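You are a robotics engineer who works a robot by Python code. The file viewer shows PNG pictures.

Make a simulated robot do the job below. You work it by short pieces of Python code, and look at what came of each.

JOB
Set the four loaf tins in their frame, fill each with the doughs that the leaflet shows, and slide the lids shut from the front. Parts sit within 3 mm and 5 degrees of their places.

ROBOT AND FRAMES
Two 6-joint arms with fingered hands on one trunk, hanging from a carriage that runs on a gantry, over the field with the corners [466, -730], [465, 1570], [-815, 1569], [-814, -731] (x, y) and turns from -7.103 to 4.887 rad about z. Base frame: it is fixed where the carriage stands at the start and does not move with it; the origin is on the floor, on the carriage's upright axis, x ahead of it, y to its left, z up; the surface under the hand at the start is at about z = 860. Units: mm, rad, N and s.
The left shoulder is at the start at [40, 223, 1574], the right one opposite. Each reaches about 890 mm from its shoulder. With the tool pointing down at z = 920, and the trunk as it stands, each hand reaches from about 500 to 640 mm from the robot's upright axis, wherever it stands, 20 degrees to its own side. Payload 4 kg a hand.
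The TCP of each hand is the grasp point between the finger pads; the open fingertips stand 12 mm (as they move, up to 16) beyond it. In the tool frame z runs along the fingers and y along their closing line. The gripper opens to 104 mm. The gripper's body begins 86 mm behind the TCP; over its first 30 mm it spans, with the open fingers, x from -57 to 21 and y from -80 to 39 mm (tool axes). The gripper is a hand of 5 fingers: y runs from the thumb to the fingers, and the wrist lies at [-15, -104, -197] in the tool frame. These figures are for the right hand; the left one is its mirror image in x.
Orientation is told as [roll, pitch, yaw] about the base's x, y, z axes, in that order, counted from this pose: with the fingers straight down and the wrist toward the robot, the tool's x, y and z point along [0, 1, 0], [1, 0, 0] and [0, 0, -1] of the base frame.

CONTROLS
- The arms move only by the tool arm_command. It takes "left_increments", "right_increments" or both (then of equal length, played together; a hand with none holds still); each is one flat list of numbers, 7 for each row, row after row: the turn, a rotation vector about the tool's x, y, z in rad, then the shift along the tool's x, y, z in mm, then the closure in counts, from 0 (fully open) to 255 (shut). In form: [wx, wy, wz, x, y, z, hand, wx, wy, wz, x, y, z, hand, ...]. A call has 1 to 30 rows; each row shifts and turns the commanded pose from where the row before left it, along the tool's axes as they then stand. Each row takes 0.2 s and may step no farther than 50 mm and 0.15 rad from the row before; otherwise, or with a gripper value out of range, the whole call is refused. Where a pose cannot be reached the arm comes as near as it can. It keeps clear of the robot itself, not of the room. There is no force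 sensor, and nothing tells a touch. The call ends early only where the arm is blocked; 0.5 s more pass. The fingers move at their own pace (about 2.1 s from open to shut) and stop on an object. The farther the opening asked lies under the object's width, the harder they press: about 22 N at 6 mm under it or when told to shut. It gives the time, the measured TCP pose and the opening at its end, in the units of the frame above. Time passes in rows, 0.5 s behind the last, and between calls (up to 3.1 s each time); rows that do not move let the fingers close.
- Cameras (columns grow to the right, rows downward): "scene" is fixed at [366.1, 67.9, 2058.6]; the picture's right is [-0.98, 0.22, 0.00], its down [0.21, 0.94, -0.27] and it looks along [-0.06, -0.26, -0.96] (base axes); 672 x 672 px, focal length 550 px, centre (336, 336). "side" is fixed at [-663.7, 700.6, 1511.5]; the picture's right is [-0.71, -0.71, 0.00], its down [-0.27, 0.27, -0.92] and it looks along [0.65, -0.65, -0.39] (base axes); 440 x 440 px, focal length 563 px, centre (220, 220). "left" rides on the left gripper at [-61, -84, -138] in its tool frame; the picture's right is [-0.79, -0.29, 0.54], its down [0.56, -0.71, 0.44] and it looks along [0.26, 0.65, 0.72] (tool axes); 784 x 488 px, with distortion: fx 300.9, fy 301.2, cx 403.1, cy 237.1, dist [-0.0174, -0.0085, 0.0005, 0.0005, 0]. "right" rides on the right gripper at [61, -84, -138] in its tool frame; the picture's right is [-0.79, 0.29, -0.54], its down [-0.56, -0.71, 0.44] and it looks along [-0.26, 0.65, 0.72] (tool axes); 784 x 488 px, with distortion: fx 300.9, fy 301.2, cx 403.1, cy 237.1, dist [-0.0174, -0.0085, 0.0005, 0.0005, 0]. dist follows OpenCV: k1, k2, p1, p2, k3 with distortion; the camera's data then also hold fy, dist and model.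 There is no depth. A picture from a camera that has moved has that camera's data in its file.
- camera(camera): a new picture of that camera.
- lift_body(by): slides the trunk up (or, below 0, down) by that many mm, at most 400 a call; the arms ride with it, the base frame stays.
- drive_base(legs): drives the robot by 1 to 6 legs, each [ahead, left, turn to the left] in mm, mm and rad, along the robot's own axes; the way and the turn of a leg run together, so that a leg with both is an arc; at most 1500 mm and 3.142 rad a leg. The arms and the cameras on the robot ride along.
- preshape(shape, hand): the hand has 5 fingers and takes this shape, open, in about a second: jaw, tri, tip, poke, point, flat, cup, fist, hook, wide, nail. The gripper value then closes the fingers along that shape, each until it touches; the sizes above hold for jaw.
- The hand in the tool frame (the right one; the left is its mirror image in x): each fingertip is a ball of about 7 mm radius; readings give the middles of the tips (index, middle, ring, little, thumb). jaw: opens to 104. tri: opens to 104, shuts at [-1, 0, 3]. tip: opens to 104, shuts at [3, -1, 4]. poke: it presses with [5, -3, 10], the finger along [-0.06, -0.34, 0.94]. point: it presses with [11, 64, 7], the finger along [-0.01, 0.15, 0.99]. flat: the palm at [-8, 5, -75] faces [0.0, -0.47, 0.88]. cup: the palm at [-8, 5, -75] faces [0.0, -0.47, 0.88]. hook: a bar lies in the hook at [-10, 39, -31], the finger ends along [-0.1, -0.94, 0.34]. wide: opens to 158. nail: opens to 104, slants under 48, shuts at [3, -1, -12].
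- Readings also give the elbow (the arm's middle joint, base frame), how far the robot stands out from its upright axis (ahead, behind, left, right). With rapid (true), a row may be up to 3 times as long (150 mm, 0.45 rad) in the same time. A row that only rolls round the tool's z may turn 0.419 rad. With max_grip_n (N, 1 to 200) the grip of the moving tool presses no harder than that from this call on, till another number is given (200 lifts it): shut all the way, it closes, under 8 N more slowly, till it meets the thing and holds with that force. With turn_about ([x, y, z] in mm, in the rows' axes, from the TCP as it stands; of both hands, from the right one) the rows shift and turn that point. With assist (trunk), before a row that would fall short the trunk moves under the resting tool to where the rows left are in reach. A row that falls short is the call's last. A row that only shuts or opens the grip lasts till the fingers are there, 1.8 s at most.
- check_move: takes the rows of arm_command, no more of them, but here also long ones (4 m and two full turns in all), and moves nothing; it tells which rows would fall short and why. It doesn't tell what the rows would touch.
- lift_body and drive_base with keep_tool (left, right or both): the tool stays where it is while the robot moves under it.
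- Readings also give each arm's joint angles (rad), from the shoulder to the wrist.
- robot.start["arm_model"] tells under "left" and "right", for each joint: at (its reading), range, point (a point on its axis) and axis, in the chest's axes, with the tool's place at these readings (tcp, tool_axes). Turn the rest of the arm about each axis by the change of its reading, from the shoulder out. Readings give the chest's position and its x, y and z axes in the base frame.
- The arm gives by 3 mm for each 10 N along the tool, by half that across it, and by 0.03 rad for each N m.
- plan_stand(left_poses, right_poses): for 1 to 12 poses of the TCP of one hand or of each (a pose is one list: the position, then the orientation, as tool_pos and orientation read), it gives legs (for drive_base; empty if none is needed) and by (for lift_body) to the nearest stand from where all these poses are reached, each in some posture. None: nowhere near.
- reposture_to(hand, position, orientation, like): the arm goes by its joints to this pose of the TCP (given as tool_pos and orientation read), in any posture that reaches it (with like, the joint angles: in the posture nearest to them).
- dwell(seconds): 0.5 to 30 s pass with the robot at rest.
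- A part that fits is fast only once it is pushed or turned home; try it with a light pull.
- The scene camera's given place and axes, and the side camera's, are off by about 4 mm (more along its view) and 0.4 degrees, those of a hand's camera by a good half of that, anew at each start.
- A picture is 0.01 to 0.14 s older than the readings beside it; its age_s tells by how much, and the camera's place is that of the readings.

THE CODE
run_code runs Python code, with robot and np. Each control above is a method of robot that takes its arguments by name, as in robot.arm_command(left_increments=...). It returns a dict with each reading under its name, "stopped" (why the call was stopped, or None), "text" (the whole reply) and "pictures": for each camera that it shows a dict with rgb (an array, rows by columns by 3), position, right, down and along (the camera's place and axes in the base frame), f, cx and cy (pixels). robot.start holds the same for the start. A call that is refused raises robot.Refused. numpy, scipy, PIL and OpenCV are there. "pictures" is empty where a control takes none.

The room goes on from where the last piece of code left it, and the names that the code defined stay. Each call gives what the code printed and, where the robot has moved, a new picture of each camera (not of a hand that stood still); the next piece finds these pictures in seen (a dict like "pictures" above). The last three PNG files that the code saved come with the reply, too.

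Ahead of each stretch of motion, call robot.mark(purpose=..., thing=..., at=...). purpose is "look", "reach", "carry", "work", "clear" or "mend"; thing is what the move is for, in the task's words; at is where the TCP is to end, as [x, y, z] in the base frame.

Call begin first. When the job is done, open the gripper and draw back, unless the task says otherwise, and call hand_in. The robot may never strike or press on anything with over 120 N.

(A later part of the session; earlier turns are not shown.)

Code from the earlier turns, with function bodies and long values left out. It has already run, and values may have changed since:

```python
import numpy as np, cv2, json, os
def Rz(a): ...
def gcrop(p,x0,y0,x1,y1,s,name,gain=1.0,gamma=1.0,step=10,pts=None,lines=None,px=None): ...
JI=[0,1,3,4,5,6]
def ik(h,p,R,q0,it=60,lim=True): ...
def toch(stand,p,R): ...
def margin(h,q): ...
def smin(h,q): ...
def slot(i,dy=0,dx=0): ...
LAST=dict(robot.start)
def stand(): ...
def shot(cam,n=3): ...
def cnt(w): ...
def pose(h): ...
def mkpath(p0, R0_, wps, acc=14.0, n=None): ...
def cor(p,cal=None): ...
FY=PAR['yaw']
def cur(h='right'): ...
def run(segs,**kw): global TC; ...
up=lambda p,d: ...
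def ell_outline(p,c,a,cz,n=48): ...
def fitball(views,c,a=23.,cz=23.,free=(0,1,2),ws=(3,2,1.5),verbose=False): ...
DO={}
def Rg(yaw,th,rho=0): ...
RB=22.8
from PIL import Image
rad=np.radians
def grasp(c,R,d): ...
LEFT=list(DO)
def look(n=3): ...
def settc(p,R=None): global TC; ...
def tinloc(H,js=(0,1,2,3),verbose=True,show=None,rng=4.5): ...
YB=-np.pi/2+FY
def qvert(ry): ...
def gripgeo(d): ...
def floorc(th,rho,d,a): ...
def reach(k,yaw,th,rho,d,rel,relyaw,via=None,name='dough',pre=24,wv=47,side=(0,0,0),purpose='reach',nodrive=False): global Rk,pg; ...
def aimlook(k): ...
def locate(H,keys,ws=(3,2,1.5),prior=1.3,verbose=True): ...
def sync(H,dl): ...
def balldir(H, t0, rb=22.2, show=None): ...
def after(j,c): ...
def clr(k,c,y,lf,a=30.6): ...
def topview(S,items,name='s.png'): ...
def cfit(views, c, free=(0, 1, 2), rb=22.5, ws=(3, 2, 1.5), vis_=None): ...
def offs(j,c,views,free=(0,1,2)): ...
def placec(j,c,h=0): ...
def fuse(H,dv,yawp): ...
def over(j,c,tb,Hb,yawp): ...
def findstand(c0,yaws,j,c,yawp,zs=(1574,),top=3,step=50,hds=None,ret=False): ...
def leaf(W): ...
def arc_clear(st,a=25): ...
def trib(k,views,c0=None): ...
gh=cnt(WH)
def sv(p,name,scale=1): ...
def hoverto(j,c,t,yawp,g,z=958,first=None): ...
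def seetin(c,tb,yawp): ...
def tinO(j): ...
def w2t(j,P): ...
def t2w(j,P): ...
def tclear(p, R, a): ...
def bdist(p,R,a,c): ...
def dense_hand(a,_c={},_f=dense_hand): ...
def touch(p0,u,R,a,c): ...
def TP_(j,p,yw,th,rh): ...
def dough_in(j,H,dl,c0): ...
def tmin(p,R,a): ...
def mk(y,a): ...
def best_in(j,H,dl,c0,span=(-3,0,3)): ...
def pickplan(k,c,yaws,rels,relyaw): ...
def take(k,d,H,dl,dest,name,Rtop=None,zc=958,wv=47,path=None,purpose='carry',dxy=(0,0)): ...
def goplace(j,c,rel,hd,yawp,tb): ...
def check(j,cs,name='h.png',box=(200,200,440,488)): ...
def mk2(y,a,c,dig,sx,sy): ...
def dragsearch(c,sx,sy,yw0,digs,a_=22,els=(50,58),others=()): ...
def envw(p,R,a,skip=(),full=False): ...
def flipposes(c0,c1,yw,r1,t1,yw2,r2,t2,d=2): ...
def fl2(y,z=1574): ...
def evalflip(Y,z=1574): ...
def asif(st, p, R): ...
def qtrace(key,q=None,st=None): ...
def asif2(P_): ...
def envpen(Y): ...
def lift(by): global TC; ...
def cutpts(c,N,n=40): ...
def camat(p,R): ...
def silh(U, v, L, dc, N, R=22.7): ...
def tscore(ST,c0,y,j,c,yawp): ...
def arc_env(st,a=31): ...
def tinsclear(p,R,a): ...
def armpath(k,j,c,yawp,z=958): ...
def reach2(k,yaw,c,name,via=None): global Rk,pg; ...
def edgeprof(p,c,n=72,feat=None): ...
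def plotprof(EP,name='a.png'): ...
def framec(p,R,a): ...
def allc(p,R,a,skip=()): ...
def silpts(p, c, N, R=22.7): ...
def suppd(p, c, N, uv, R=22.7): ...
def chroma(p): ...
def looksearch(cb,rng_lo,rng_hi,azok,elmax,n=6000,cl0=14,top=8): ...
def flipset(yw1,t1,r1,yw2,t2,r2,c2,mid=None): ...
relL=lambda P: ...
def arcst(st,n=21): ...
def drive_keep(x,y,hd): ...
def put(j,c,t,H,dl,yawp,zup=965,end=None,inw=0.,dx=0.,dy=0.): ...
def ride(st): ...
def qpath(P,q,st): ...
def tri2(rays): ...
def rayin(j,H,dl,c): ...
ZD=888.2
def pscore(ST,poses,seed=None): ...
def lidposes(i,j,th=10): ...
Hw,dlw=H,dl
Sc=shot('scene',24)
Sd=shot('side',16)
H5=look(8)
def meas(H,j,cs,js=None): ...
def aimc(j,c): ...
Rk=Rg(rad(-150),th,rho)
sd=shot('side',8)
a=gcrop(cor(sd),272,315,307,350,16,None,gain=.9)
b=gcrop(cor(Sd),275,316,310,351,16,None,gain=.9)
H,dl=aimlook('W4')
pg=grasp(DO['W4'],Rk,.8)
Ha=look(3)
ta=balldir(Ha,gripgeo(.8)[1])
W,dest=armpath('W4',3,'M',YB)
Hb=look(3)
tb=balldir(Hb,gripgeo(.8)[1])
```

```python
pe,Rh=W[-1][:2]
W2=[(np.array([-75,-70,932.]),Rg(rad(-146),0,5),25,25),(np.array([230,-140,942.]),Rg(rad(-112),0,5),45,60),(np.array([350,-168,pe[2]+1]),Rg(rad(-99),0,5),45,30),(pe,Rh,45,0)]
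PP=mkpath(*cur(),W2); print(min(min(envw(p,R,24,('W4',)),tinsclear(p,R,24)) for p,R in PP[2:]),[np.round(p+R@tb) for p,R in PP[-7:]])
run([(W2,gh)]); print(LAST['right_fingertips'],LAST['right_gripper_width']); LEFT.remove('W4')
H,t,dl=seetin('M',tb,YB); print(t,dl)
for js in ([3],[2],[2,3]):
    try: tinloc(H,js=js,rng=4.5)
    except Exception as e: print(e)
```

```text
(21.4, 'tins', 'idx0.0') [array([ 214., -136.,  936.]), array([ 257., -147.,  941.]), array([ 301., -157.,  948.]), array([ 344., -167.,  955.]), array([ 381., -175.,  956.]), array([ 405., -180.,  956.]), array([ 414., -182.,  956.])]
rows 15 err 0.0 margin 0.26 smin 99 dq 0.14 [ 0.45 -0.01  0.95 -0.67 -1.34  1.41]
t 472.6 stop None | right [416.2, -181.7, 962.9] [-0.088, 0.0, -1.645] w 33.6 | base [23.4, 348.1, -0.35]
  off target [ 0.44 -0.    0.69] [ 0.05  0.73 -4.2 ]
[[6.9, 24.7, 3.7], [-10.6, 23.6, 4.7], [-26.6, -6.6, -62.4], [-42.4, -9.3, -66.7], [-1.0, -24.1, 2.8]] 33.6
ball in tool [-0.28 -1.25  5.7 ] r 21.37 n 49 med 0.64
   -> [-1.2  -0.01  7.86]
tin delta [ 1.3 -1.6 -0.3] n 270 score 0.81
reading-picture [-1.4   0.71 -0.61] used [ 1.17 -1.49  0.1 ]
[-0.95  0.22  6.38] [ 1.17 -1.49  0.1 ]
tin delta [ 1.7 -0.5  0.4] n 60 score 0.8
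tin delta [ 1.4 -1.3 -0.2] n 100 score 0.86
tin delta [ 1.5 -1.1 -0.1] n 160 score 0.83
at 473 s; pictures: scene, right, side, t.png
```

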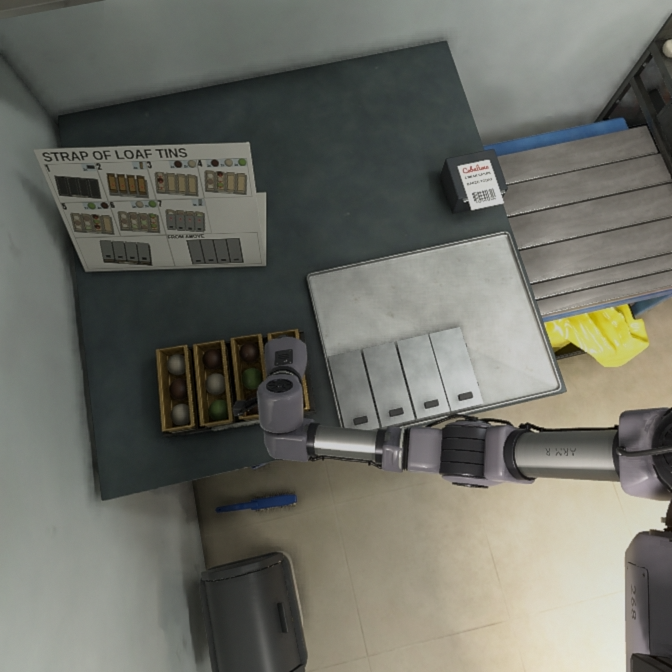

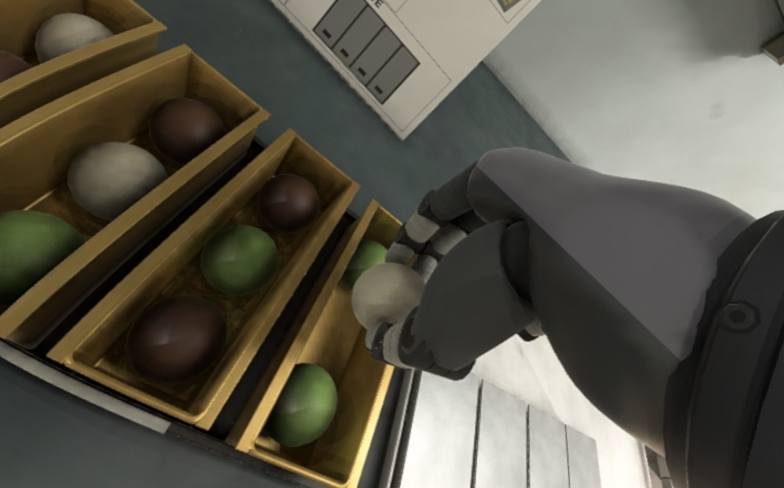

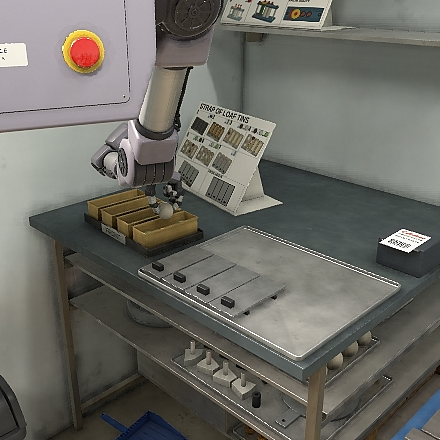

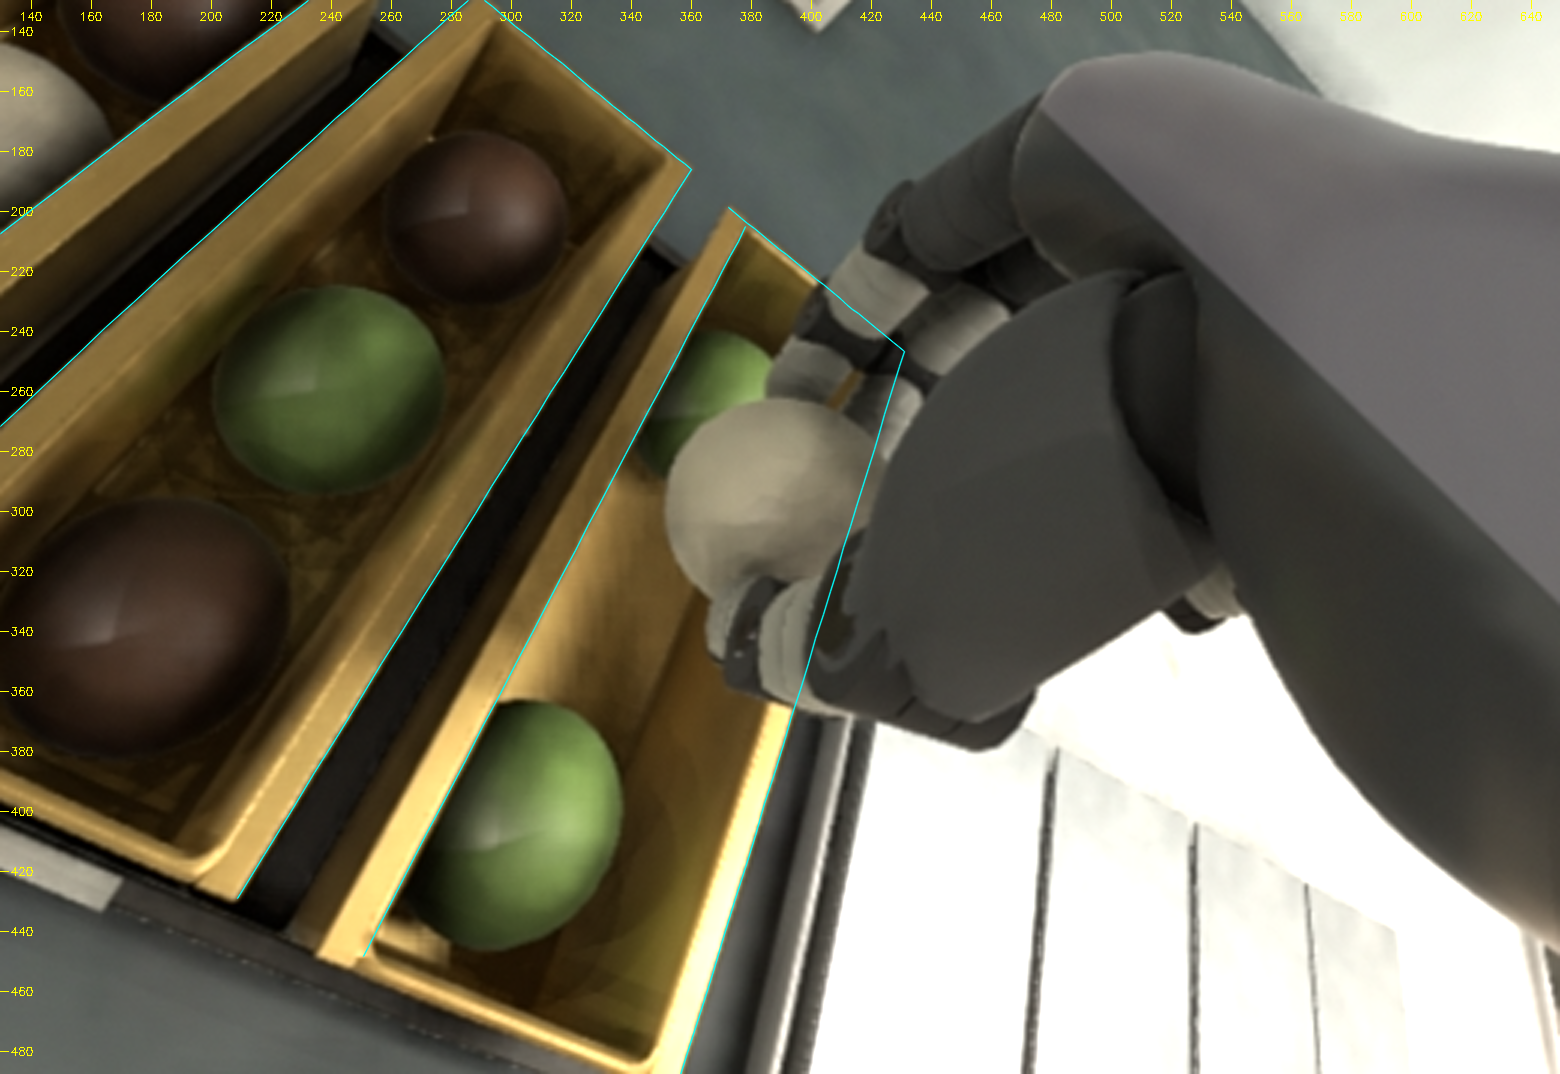

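```python
endp=(np.r_[slot(3,-5,-42),972],Rg(YB,8,3))
put(3,'M',t,H,dl,YB,end=endp,dx=-.6,dy=.6)
H6=look(8)
pts=np.vstack(meas(H6,3,'BMF')+meas(H6,2,'BMF'))
gcrop(cor(H6),0,140,400,488,4,'h.png',pts=pts,gain=2,step=20)
```

```text
rows 5 err 0.0 margin 0.39 smin 64 dq 0.10 [ 0.52 -0.01  0.62 -0.73 -1.14  1.58]
t 474.1 stop None | right [415.2, -180.9, 902.1] [-0.084, -0.005, -1.64] w 31.1 | base [23.4, 348.1, -0.35]
  off target [-0.3   0.68  0.98] [-5.22 -2.91  0.8 ]
tin delta [ 1.8 -1.7  0.2] n 209 score 0.81
at release: off [ 1.23 -0.57  1.41] reading [-0.35  0.66  0.98] 31.1
rows 9 err 0.0 margin 0.39 smin 64 dq 0.18 [ 0.26 -0.01  1.18 -0.81 -1.33  1.43]
t 477.2 stop None | right [369.6, -183.5, 971.8] [-0.051, -0.139, -1.634] w 39.9 | base [23.5, 348.1, -0.35]
  off target [-1.15  1.47 -0.2 ] [ 0.32 -1.88 -0.3 ]
tin delta [ 1.2 -0.9 -0.3] n 110 score 0.82
  3 B [ 2.9 -5.2] 3
  3 M [-1.9  1.4] 4
  3 F [1.6 3.8] 2
tin delta [ 0.9 -1.  -0.3] n 99 score 0.86
  2 B [ 0.9 -3.7] 3
  2 M [1.3 0.5] 2
  2 F [ 0.6 -0.5] 3
at 477 s; pictures: scene, right, side, h.png
```

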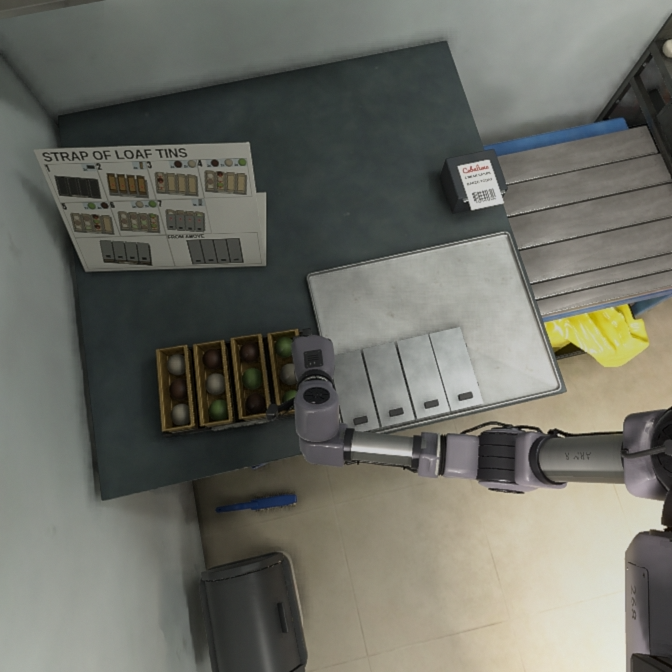

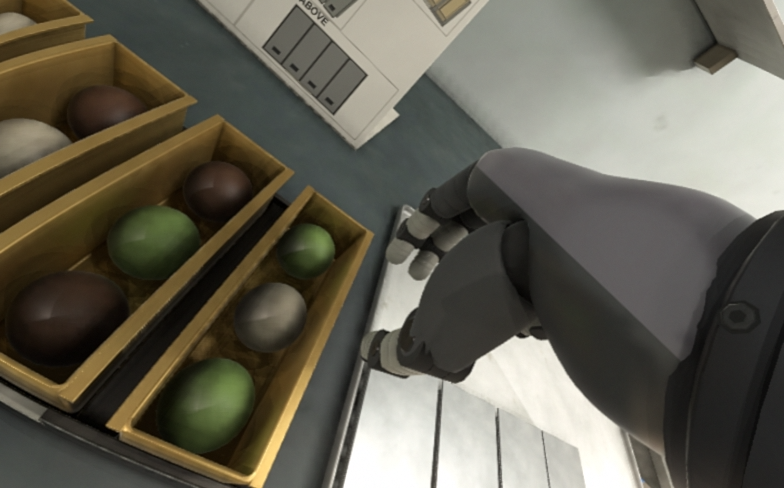

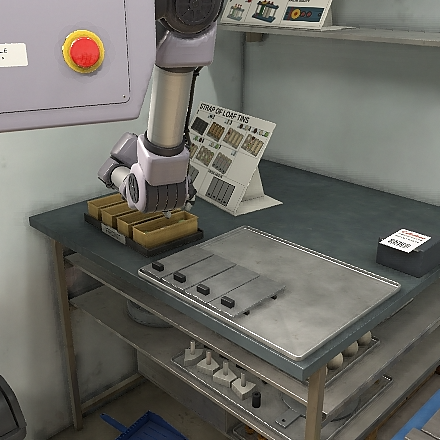

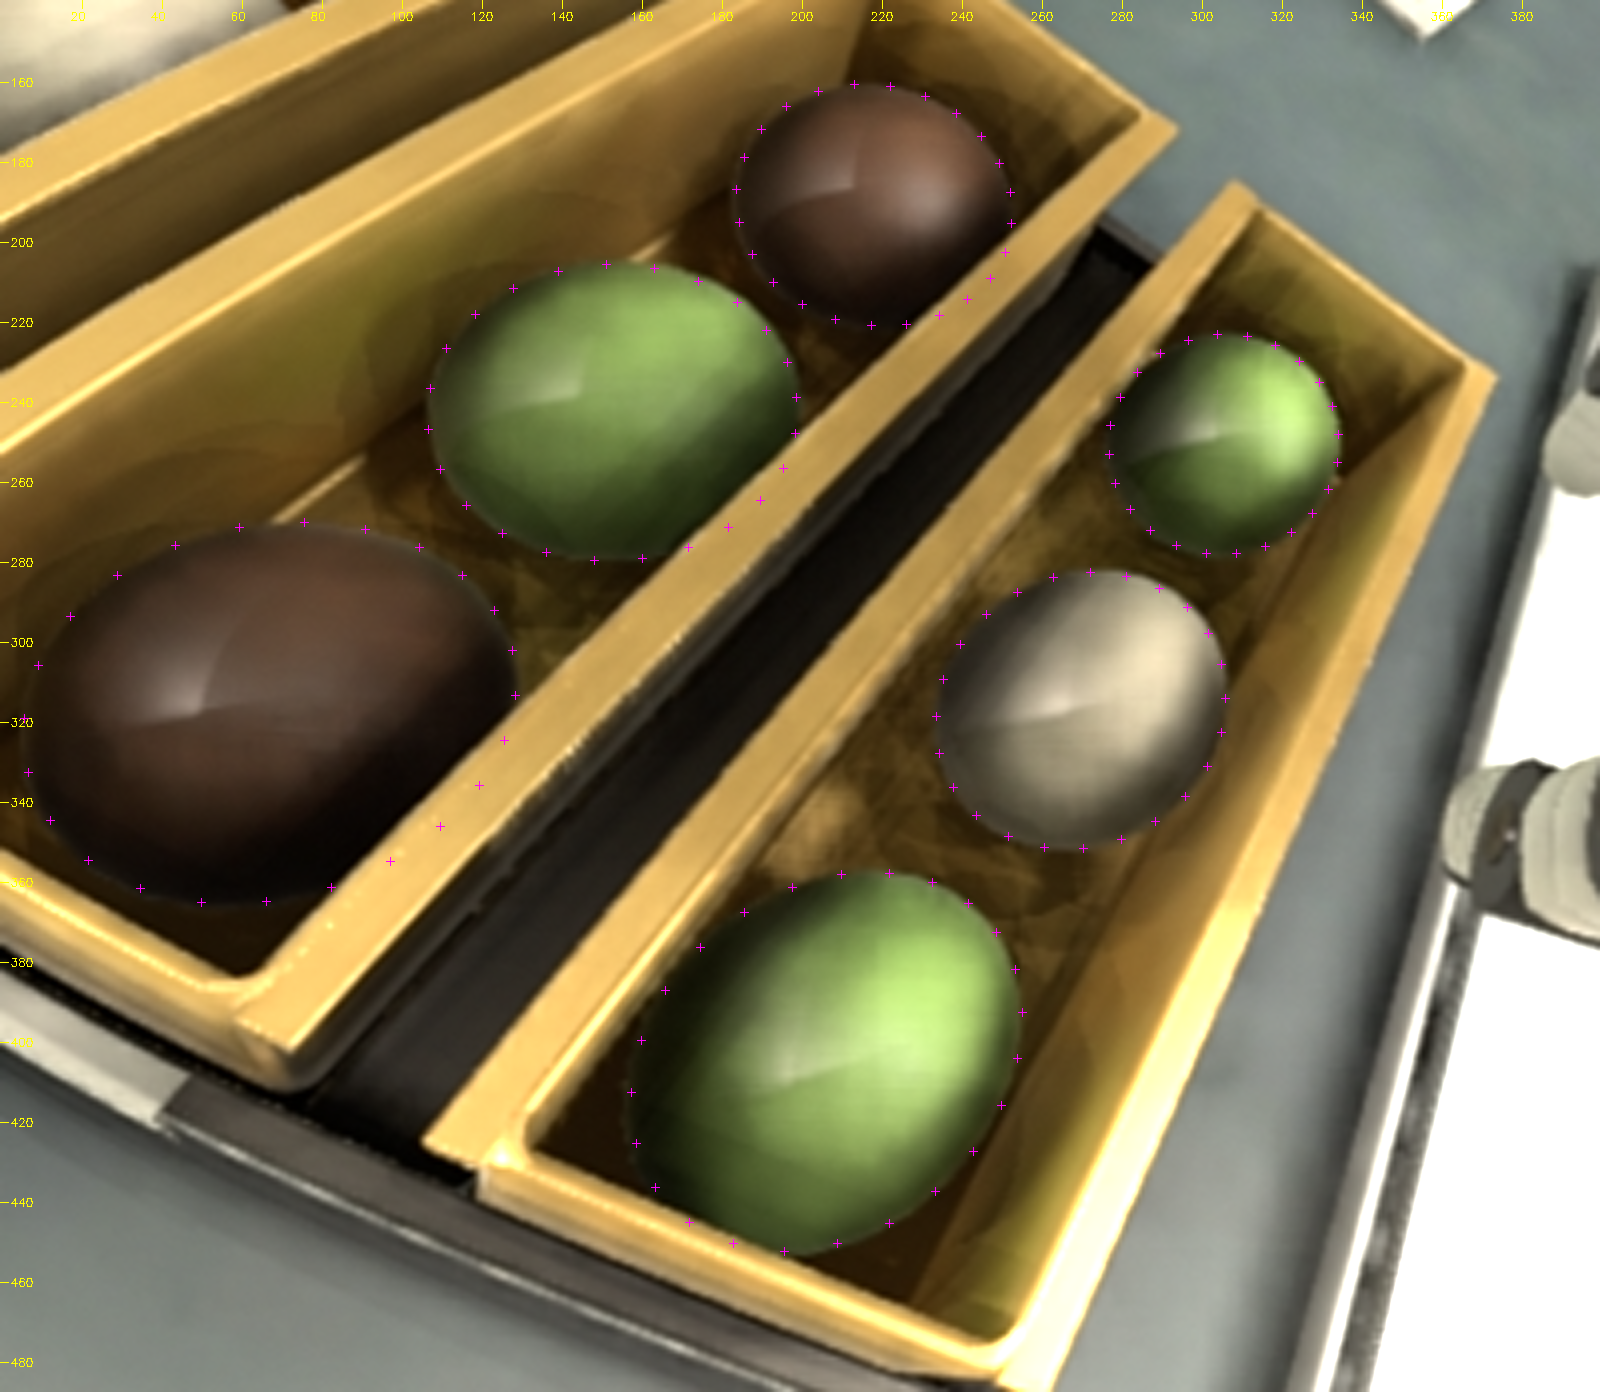

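```python
d3=tinloc(H6,js=[3],rng=4)
for c in ([2.9,-61.2],[-1.9,1.4],[1.6,59.8]):
    x=fitball([H6],t2w(3,np.r_[c,ZD])-d3,22.7,22.6,free=(0,1,2),ws=(1.5,1.2,1)); print(np.ravel(w2t(3,x[:3]+d3)))
d2=tinloc(H6,js=[2],rng=4)
for c in ([1,-59.5],[1.3,.5],[.6,55.5]):
    x=fitball([H6],t2w(2,np.r_[c,ZD])-d2,22.7,22.6,free=(0,1,2),ws=(1.5,1.2,1)); print(np.ravel(w2t(2,x[:3]+d2)))
s=shot('scene',10)
pts=np.vstack([ell_outline(s,t2w(3,np.r_[c,ZD]),22.7,22.6,16)[0] for c in ([2.9,-61.2],[-1.9,1.4])])
Image.fromarray(np.hstack([gcrop(cor(s_),230,322,315,420,9,None,pts=pts,gain=2) for s_ in (Sc,s)])).save('h.png')
```

```text
tin delta [ 1.2 -0.9 -0.3] n 110 score 0.82
[  2.91 -58.96 890.85]
[ -1.65   2.5  891.01]
[  2.35  60.86 891.76]
tin delta [ 0.9 -1.  -0.3] n 99 score 0.86
[  0.78 -59.48 888.32]
[ -0.09   1.87 891.91]
[  0.29  55.7  889.12]
at 477 s; pictures: h.png
```

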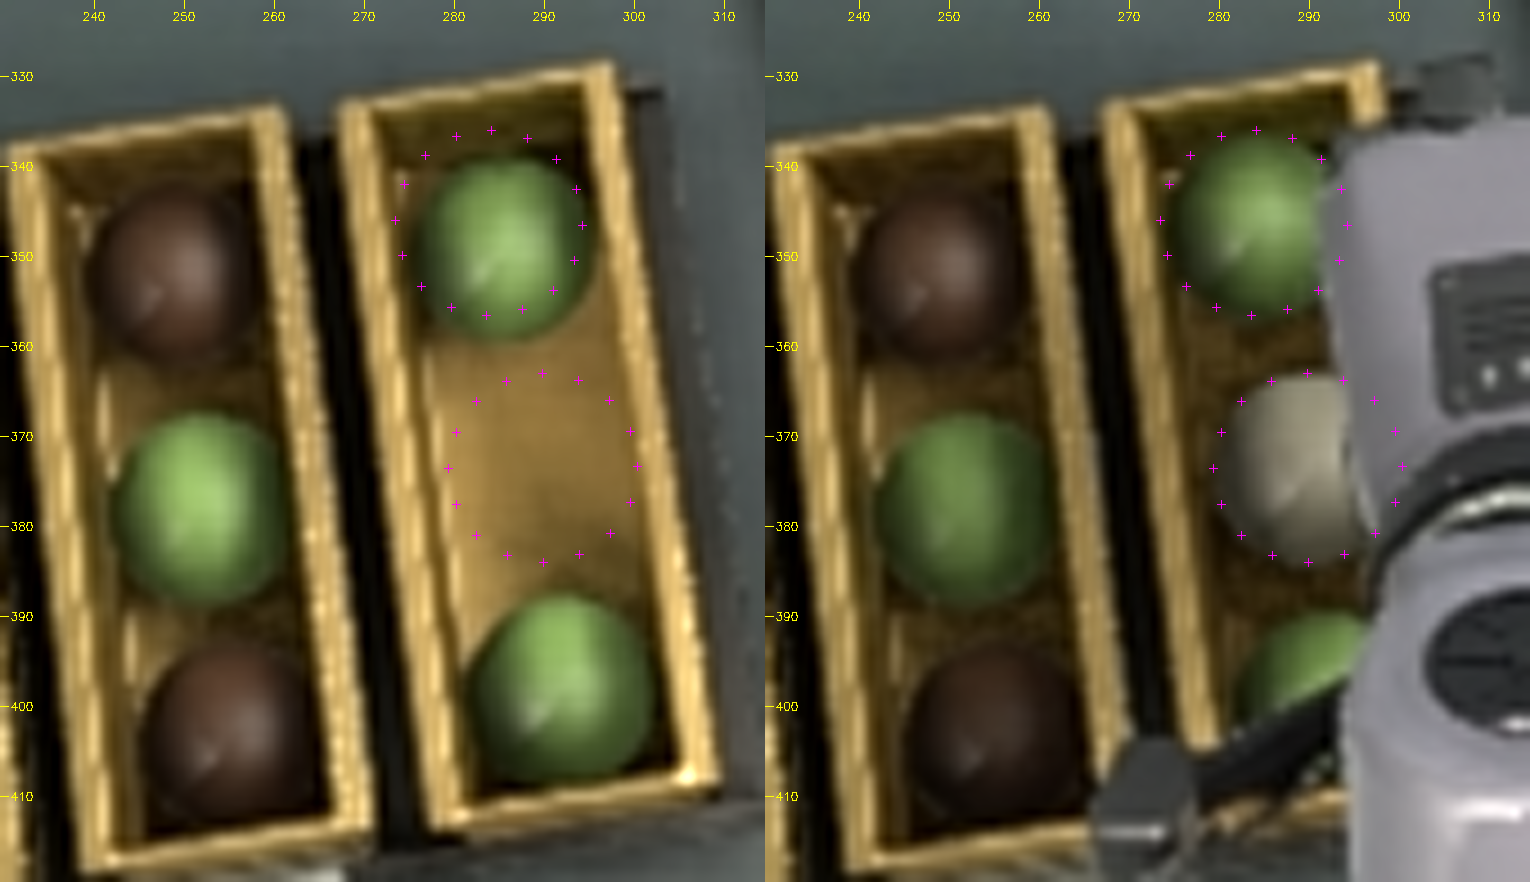

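```python
TIP={'th':np.array([-.5,-27.5,3.]),'idx':np.array([8.,27.5,3.8]),'mid':np.array([-9.8,27.5,3.8])}
def nudgeplan(c,u,th=0,rho=3,gap=.5,wall=1.5,dxo=None,a=27.5,show=True,others=()):
    # c dough centre (tin frame), u wanted shift; returns start TCP (tin frame) and R
    R=Rg(rad(-90),th,rho); c=np.r_[c,ZD]; u=np.array(u,float); B=c[1]<0; yt=(84.5-7-wall)*(-1 if B else 1); dy=abs(yt-c[1])
    if B:
        dx=np.clip(-u[0]/abs(u[1])*dy,-10,10) if dxo is None else dxo; tip=np.r_[c[0]+dx,yt,ZD+np.sqrt((29.7+gap)**2-dy**2-dx**2)]; p=tip-R@TIP['th']
    else:
        m=.5*(TIP['idx']+TIP['mid']); p=np.r_[c[0]+(dxo or 0),yt,925.]-R@m
        while bdist(p,R,a,c)[0]>gap-(RB-22.7): p[2]-=.1
    if show: print('start',p.round(1),tclear(p,R,a),bdist(p,R,a,c),[bdist(p+np.r_[u,0]*1.3,R,a,np.r_[o,ZD])[:2] for o in others])
    return p,R
print(RB,LAST['right_fingertips'])
for th_ in (-10,0,10):
    print(th_); nudgeplan([2.9,-61.2],[-2.9,5.2],th_,others=[(-1.9,1.4)]); nudgeplan([1.,-59.5],[-1,3.5],th_,others=[(1,0)]); nudgeplan([1.6,59.8],[-1.6,-3.8],th_,others=[(-1.9,1.4)])
pB,R_=nudgeplan([2.9,-61.2],[-2.9,5.2],0,show=False); pF,_=nudgeplan([1.6,59.8],[-1.6,-3.8],0,show=False); Rn=Rg(YB,0,3)
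NP=[(t2w(3,pF),Rn),(t2w(3,pF+[0,0,40]),Rn),(t2w(3,pB+[0,0,40]),Rn),(t2w(3,pB),Rn),(t2w(3,pB+[0,0,40]),Rn),(t2w(2,pB+[0,0,40]),Rn),(t2w(2,pB),Rn),(t2w(2,pB+[0,0,40]),Rn),(t2w(1,pB+[0,0,40]),Rn),(t2w(1,pB),Rn)]
print(framec(*NP[0],27.5),framec(*NP[3],27.5))
s0=np.array([stand()]); print([pscore(s0,NP[:k]).round() for k in (2,4,7,10)])
ST3=np.array([(x,y,h,z) for x in np.arange(0,301,30) for y in np.arange(200,451,40) for h in np.arange(-.45,.46,.15) for z in (1500,)])
a=pscore(ST3,NP); b=pscore(ST3,lidposes(0,0)); c_=pscore(ST3,lidposes(1,1))
for v in (a,np.minimum(a,b),np.minimum(a,c_)):
    o=np.argsort(-v)[:4]; print([(round(v[k]),ST3[k,:3].round(2).tolist()) for k in o])
```

```text
22.8 [[8.2, 28.3, 3.9], [-10.1, 28.3, 3.9], [-26.8, -7.7, -56.4], [-42.2, -9.9, -62.8], [-0.2, -29.0, 4.0]]
-10
start [  11.6 -103.6  911.4] {'side': (3.6, 'th1.0'), 'end': (1.3, 'th0.8'), 'floor': (23.1, 'idx0.0')} (0.14, 'th0.0', array([-0.29,  0.49, -0.82])) [(45.46, 'th0.0')]
start [   6.1 -103.6  911.2] {'side': (9.0, 'th1.0'), 'end': (1.3, 'th0.8'), 'floor': (23.0, 'idx0.0')} (0.08, 'th0.0', array([-0.17,  0.55, -0.82])) [(45.64, 'th0.0')]
start [  2.9 102.4 920.6] {'side': (4.0, 'idx1.2'), 'end': (1.5, 'mid0.0'), 'floor': (32.3, 'idx0.0')} (0.33, 'idx0.0', array([-0.31, -0.54, -0.78])) [(39.26, 'mid1.2')]
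0
start [  11.8 -103.5  916.2] {'side': (3.6, 'th1.0'), 'end': (1.3, 'th0.0'), 'floor': (32.6, 'idx0.0')} (0.15, 'th0.0', array([-0.29,  0.49, -0.82])) [(44.78, 'th0.6')]
start [   6.4 -103.5  916. ] {'side': (9.0, 'th1.0'), 'end': (1.3, 'th0.0'), 'floor': (32.5, 'idx0.0')} (0.1, 'th0.0', array([-0.17,  0.55, -0.82])) [(44.87, 'th0.6')]
start [  2.7 103.5 915.8] {'side': (4.2, 'idx1.2'), 'end': (1.5, 'idx0.0'), 'floor': (32.3, 'idx0.0')} (0.35, 'idx0.0', array([-0.31, -0.54, -0.78])) [(42.05, 'mid1.0')]
10
start [  12.1 -102.6  920.9] {'side': (3.5, 'th1.1'), 'end': (1.3, 'th0.0'), 'floor': (33.3, 'th0.0')} (0.17, 'th0.0', array([-0.29,  0.49, -0.82])) [(42.09, 'th1.0')]
start [   6.6 -102.6  920.7] {'side': (8.8, 'th1.1'), 'end': (1.3, 'th0.0'), 'floor': (33.1, 'th0.0')} (0.12, 'th0.0', array([-0.17,  0.55, -0.82])) [(42.08, 'th1.0')]
start [  2.4 103.7 911. ] {'side': (4.3, 'idx1.2'), 'end': (1.5, 'idx0.0'), 'floor': (23.4, 'th0.0')} (0.37, 'idx0.0', array([-0.31, -0.54, -0.78])) [(44.11, 'mid0.4')]
(19.8, 'frame', 'idx0.0') (20.8, 'frame', 'th0.0')
[array([0.]), array([0.]), array([0.]), array([0.])]
[(93, [300.0, 360.0, -0.3]), (92, [270.0, 360.0, -0.15]), (89, [180.0, 320.0, -0.0]), (88, [240.0, 360.0, -0.15])]
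[(61, [150.0, 360.0, 0.15]), (57, [180.0, 400.0, 0.15]), (54, [180.0, 360.0, 0.15]), (49, [30.0, 280.0, 0.45])]
[(43, [120.0, 360.0, 0.15]), (32, [90.0, 360.0, 0.3]), (31, [150.0, 360.0, 0.15]), (24, [180.0, 400.0, -0.0])]
at 477 s; pictures: none, as the robot has not moved
```

```python
ST3=np.array([(x,y,h,1500) for x in np.arange(130,201,10) for y in np.arange(340,411,10) for h in np.arange(.05,.26,.05)])
a=pscore(ST3,NP); b=pscore(ST3,lidposes(0,0)); v=np.minimum(a,b); o=np.argsort(-v)[:3]; print([(round(a[k]),round(b[k]),ST3[k,:3].round(2).tolist()) for k in o]); stN=tuple(ST3[o[0],:3])
q=np.array(LAST['right_joint angles'])[JI]; ok=True
for st in arcst(stN,7):
    q,e=ik('right',*toch(st,*cur()),q,it=40); print(np.round(st,2),q.round(2),round(e,2),round(margin('right',q),2),round(smin('right',q))); ok&=(e<1)and q[1]>-.1
assert ok
hv=t2w(3,pF+[0,0,30]); robot.mark(purpose='mend',thing='green dough, front of the fourth tin',at=t2w(3,pF).tolist())
drive_keep(*stN)
W=[(up(hv,14),Rn,40,12),(hv,Rn,15,0)]; print(min(tinsclear(p,R,27.5) for p,R in mkpath(*cur(),W)))
run([(W,cnt(41))]); H=look(6); dv=tinloc(H,rng=4.5,show='t.png'); print(LAST['right_fingertips'],pose('right')[0]-H['tool'][0])
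for js in ([3],[2],[2,3]): tinloc(H,js=js,rng=4.5)
```

```text
[(63, 68, [160.0, 370.0, 0.15]), (63, 64, [130.0, 350.0, 0.2]), (63, 62, [190.0, 390.0, 0.1])]
[  24.    350.5    -0.35 1500.8 ] [ 0.26 -0.01  1.18 -0.81 -1.33  1.43] 0.02 0.39 119
[  47.08  348.98   -0.27 1500.8 ] [ 0.13  0.08  1.36 -0.71 -1.4   1.44] 0.0 0.48 131
[  70.21  349.38   -0.18 1500.8 ] [-0.02  0.19  1.51 -0.6  -1.47  1.5 ] 0.0 0.54 137
[  93.22  351.71   -0.1  1500.8 ] [-0.18  0.31  1.64 -0.48 -1.52  1.61] 0.0 0.49 132
[ 115.97  355.94   -0.02 1500.8 ] [-0.37  0.45  1.75 -0.34 -1.55  1.77] 0.0 0.45 116
[ 138.28  362.05    0.07 1500.8 ] [-0.59  0.6   1.84 -0.2  -1.55  1.99] 0.0 0.46 96
[ 160.    370.      0.15 1500.8 ] [-0.84  0.75  1.9  -0.08 -1.49  2.26] 0.0 0.32 75
t 481.8 stop None stand [ 159.2   369.2     0.15 1500.1 ] tool moved [-0.5 -1.6  0.8] [-4.05 -0.75  8.14]
(5.3, 'tins', 'idx0.0')
rows 6 err 0.0 margin 0.34 smin 77 dq 0.10 [-0.53  0.39  1.88 -0.24 -1.62  1.95]
t 483.5 stop None | right [424.6, -77.8, 945.4] [-0.054, 0.002, -1.637] w 39.4 | base [160.9, 369.2, 0.152]
  off target [ 0.13  1.47 -0.45] [2.11 1.5  3.8 ]
tin delta [ 1.4 -2.3 -0.6] n 304 score 0.82
[[8.2, 28.3, 3.9], [-10.1, 28.3, 3.9], [-26.8, -7.7, -56.4], [-42.2, -9.9, -62.8], [-0.2, -29.0, 4.0]] [-0.53 -0.81  0.59]
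tin delta [ 1.8 -1.1  0.1] n 59 score 0.86
tin delta [ 1.5 -1.8 -0.4] n 120 score 0.83
tin delta [ 1.5 -1.8 -0.4] n 179 score 0.83
at 483 s; pictures: scene, right, left, side, t.png
```

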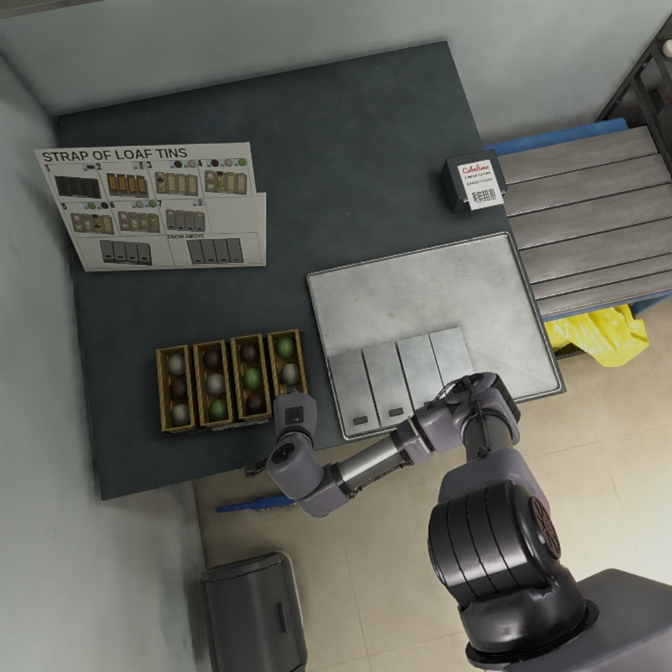

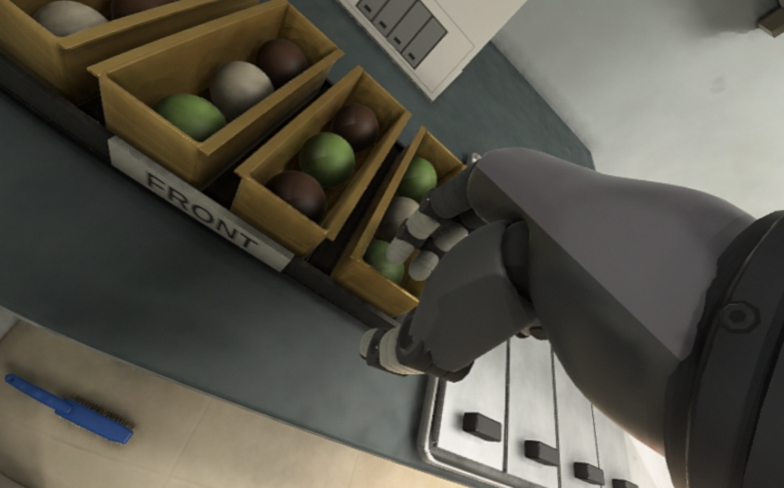

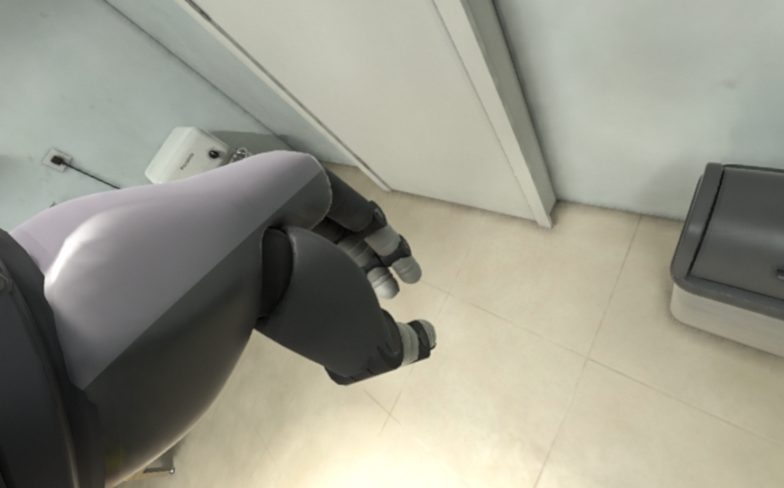

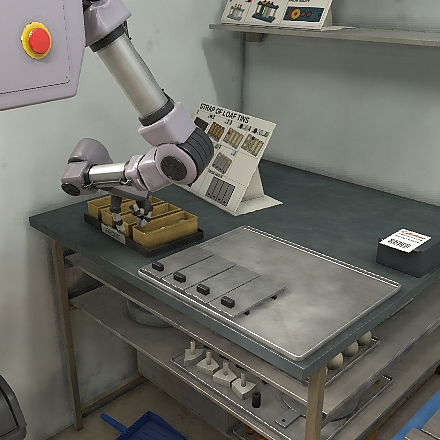

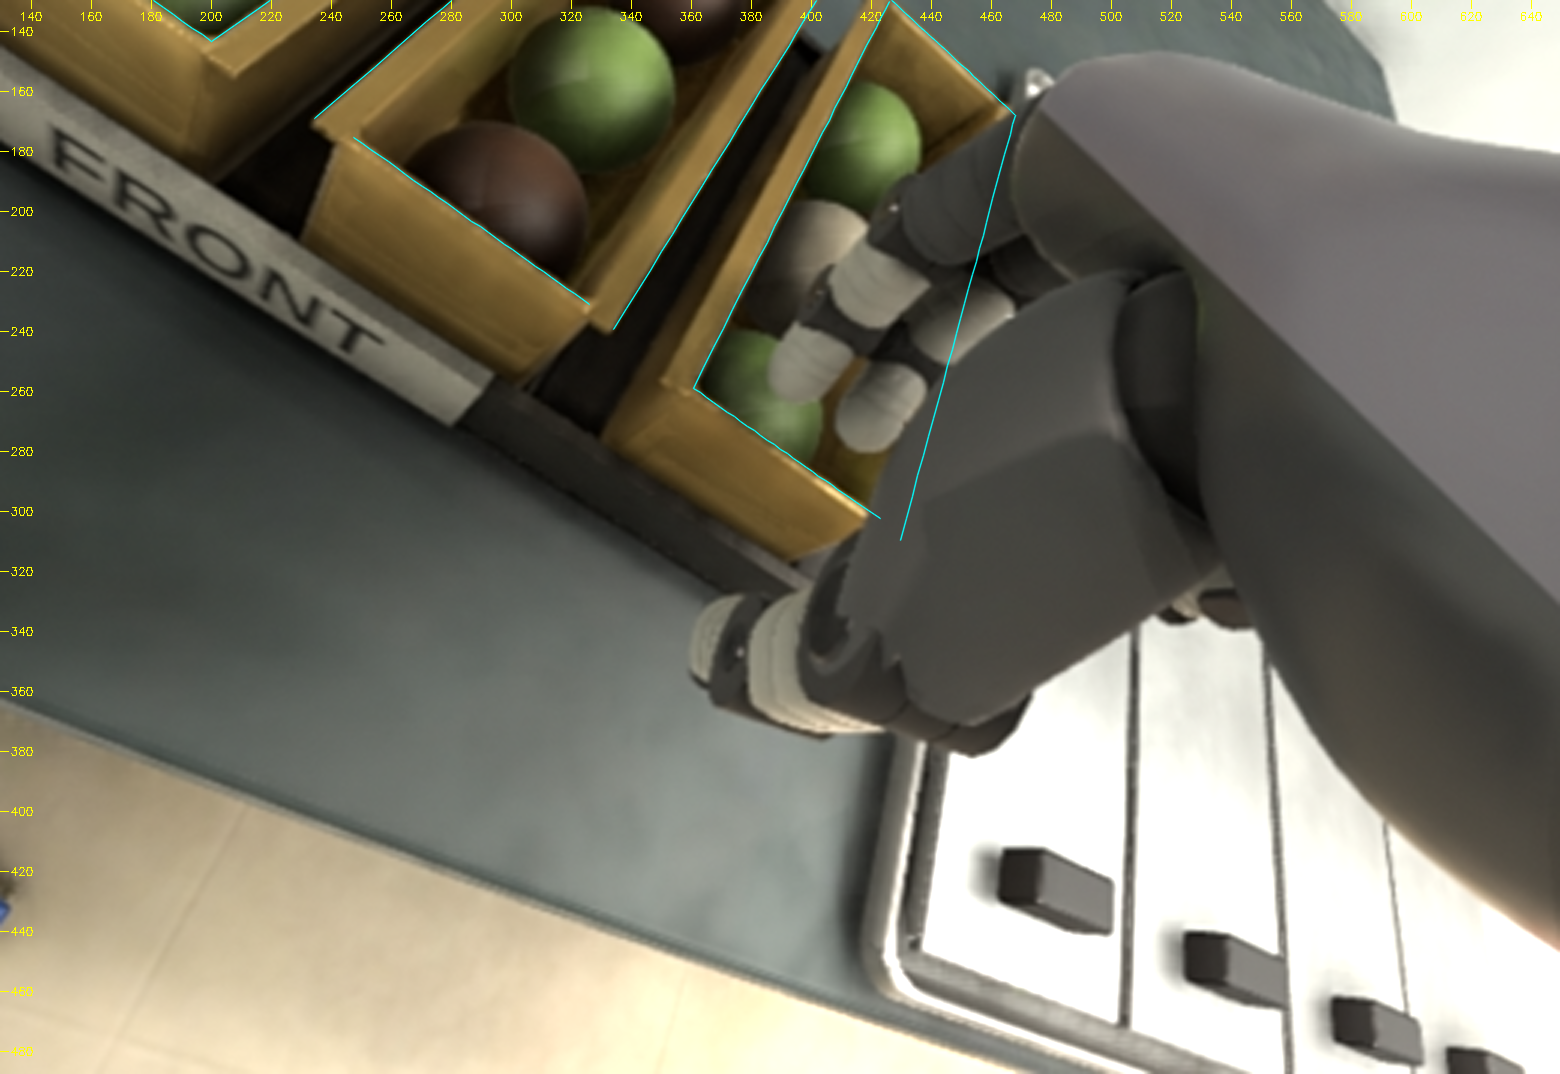

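```python
TIP={'th':np.array([-.4,-28.5,3.4]),'idx':np.array([8.1,28.1,3.9]),'mid':np.array([-10,28.1,3.9])}
def nudge(j,c,u,H,dl,end,extra=1.4,js=None,dz=0.):
    p,R=nudgeplan(c,u,0,a=28.2); Rw=Rg(YB,0,3); sg=1 if c[1]<0 else -1; u=np.array(u,float); sync(H,dl)
    p0=t2w(j,p+[0,0,dz]); run([([(t2w(j,p+[0,sg*1.5,7]),Rw,12,3),(up(p0,1),Rw,5,0)],cnt(41))])
    Hn=nudge.H=look(4); dv=tinloc(Hn,js=js or range(4),rng=4); e=Hn['tool'][0]+fuse(Hn,dv,YB)*.4+.6*dv-up(p0,1); print('start off',Rz(-FY)@e,'reading',Rz(-FY)@(pose('right')[0]-up(p0,1)))
    assert np.linalg.norm(e)<3.5
    settc(up(p0,1)+.8*e); un=u/np.linalg.norm(u); p1=t2w(j,p+np.r_[u+extra*un,dz])
    run([([(t2w(j,p+np.r_[.8*un,dz]),Rw,3,0),(p1,Rw,2.5,0)],cnt(41))]); Hn=nudge.H2=look(4); dv=tinloc(Hn,js=js or range(4),rng=4); print('end off',Rz(-FY)@(Hn['tool'][0]+fuse(Hn,dv,YB)*.4+.6*dv-p1))
    W=[(up(p1,8),Rw,8,4),(np.r_[p1[:2],952],Rw,30,10)]+end; print(min(tinsclear(a,b,28.2) for a,b in mkpath(W[1][0],Rw,end)))
    robot.mark(purpose='clear',thing='dough',at=np.array(end[-1][0]).tolist())
    run([(W,cnt(41))])
pB,_=nudgeplan([2.9,-61.2],[-2.9,5.2],0,a=28.2); hv=t2w(3,pB+[0,1.5,32])
nudge(3,[1.6,59.8],[-1.4,-3.8],H,np.array([1.6,-1.5,-.1]),[(up(hv,5),Rn,45,8),(hv,Rn,12,0)],js=[2,3])
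H=look(6); dv=tinloc(H,rng=4.5,show='t.png'); print(pose('right')[0]-H['tool'][0])
Image.fromarray(np.hstack([gcrop(cor(h_),320,200,460,330,5,None,gain=1.6) for h_ in (nudge.H,nudge.H2)])).save('h.png')
```

```text
start [  11.7 -104.5  916.6] {'side': (3.7, 'th1.0'), 'end': (1.0, 'th0.0'), 'floor': (33.0, 'idx0.0')} (0.61, 'th0.0', array([-0.28,  0.49, -0.82])) []
start [  2.8 104.1 915.8] {'side': (4.1, 'idx1.2'), 'end': (1.6, 'idx0.0'), 'floor': (32.3, 'idx0.0')} (0.33, 'idx0.0', array([-0.32, -0.53, -0.78])) []
rows 4 err 0.0 margin 0.41 smin 113 dq 0.04 [-0.49  0.35  1.77 -0.28 -1.54  1.95]
t 485.4 stop None | right [420.6, -78.7, 917.7] [-0.054, 0.002, -1.637] w 39.1 | base [160.9, 369.2, 0.152]
  off target [-3.97 -0.02  0.86] [2.11 1.5  3.8 ]
tin delta [ 2.5 -1.3 -1.5] n 182 score 0.79
start off [-1.11 -1.37  0.81] reading [-3.95 -0.3   0.86]
rows 3 err 0.0 margin 0.48 smin 122 dq 0.01 [-0.5   0.36  1.77 -0.27 -1.53  1.96]
t 486.5 stop None | right [420.6, -81.4, 916.5] [-0.054, 0.002, -1.637] w 39.1 | base [160.9, 369.3, 0.152]
  off target [-1.73  2.25  0.66] [2.11 1.5  3.8 ]
tin delta [ 3.  -2.7  0.9] n 182 score 0.73
end off [0.14 0.68 0.24]
(8.7, 'tins', 'th0.0')
rows 9 err 0.0 margin 0.39 smin 66 dq 0.15 [-0.74  0.98  1.56  0.3  -1.14  2.16]
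t 488.8 stop None | right [417.6, -284.2, 947.6] [-0.054, 0.003, -1.637] w 39.7 | base [160.9, 369.2, 0.152]
  off target [-1.44  1.7  -0.97] [3.1  1.43 3.8 ]
tin delta [ 3.2 -2.1 -0. ] n 130 score 0.77
[ 1.83 -0.44 -0.89]
at 489 s; pictures: scene, right, side, t.png, h.png
```

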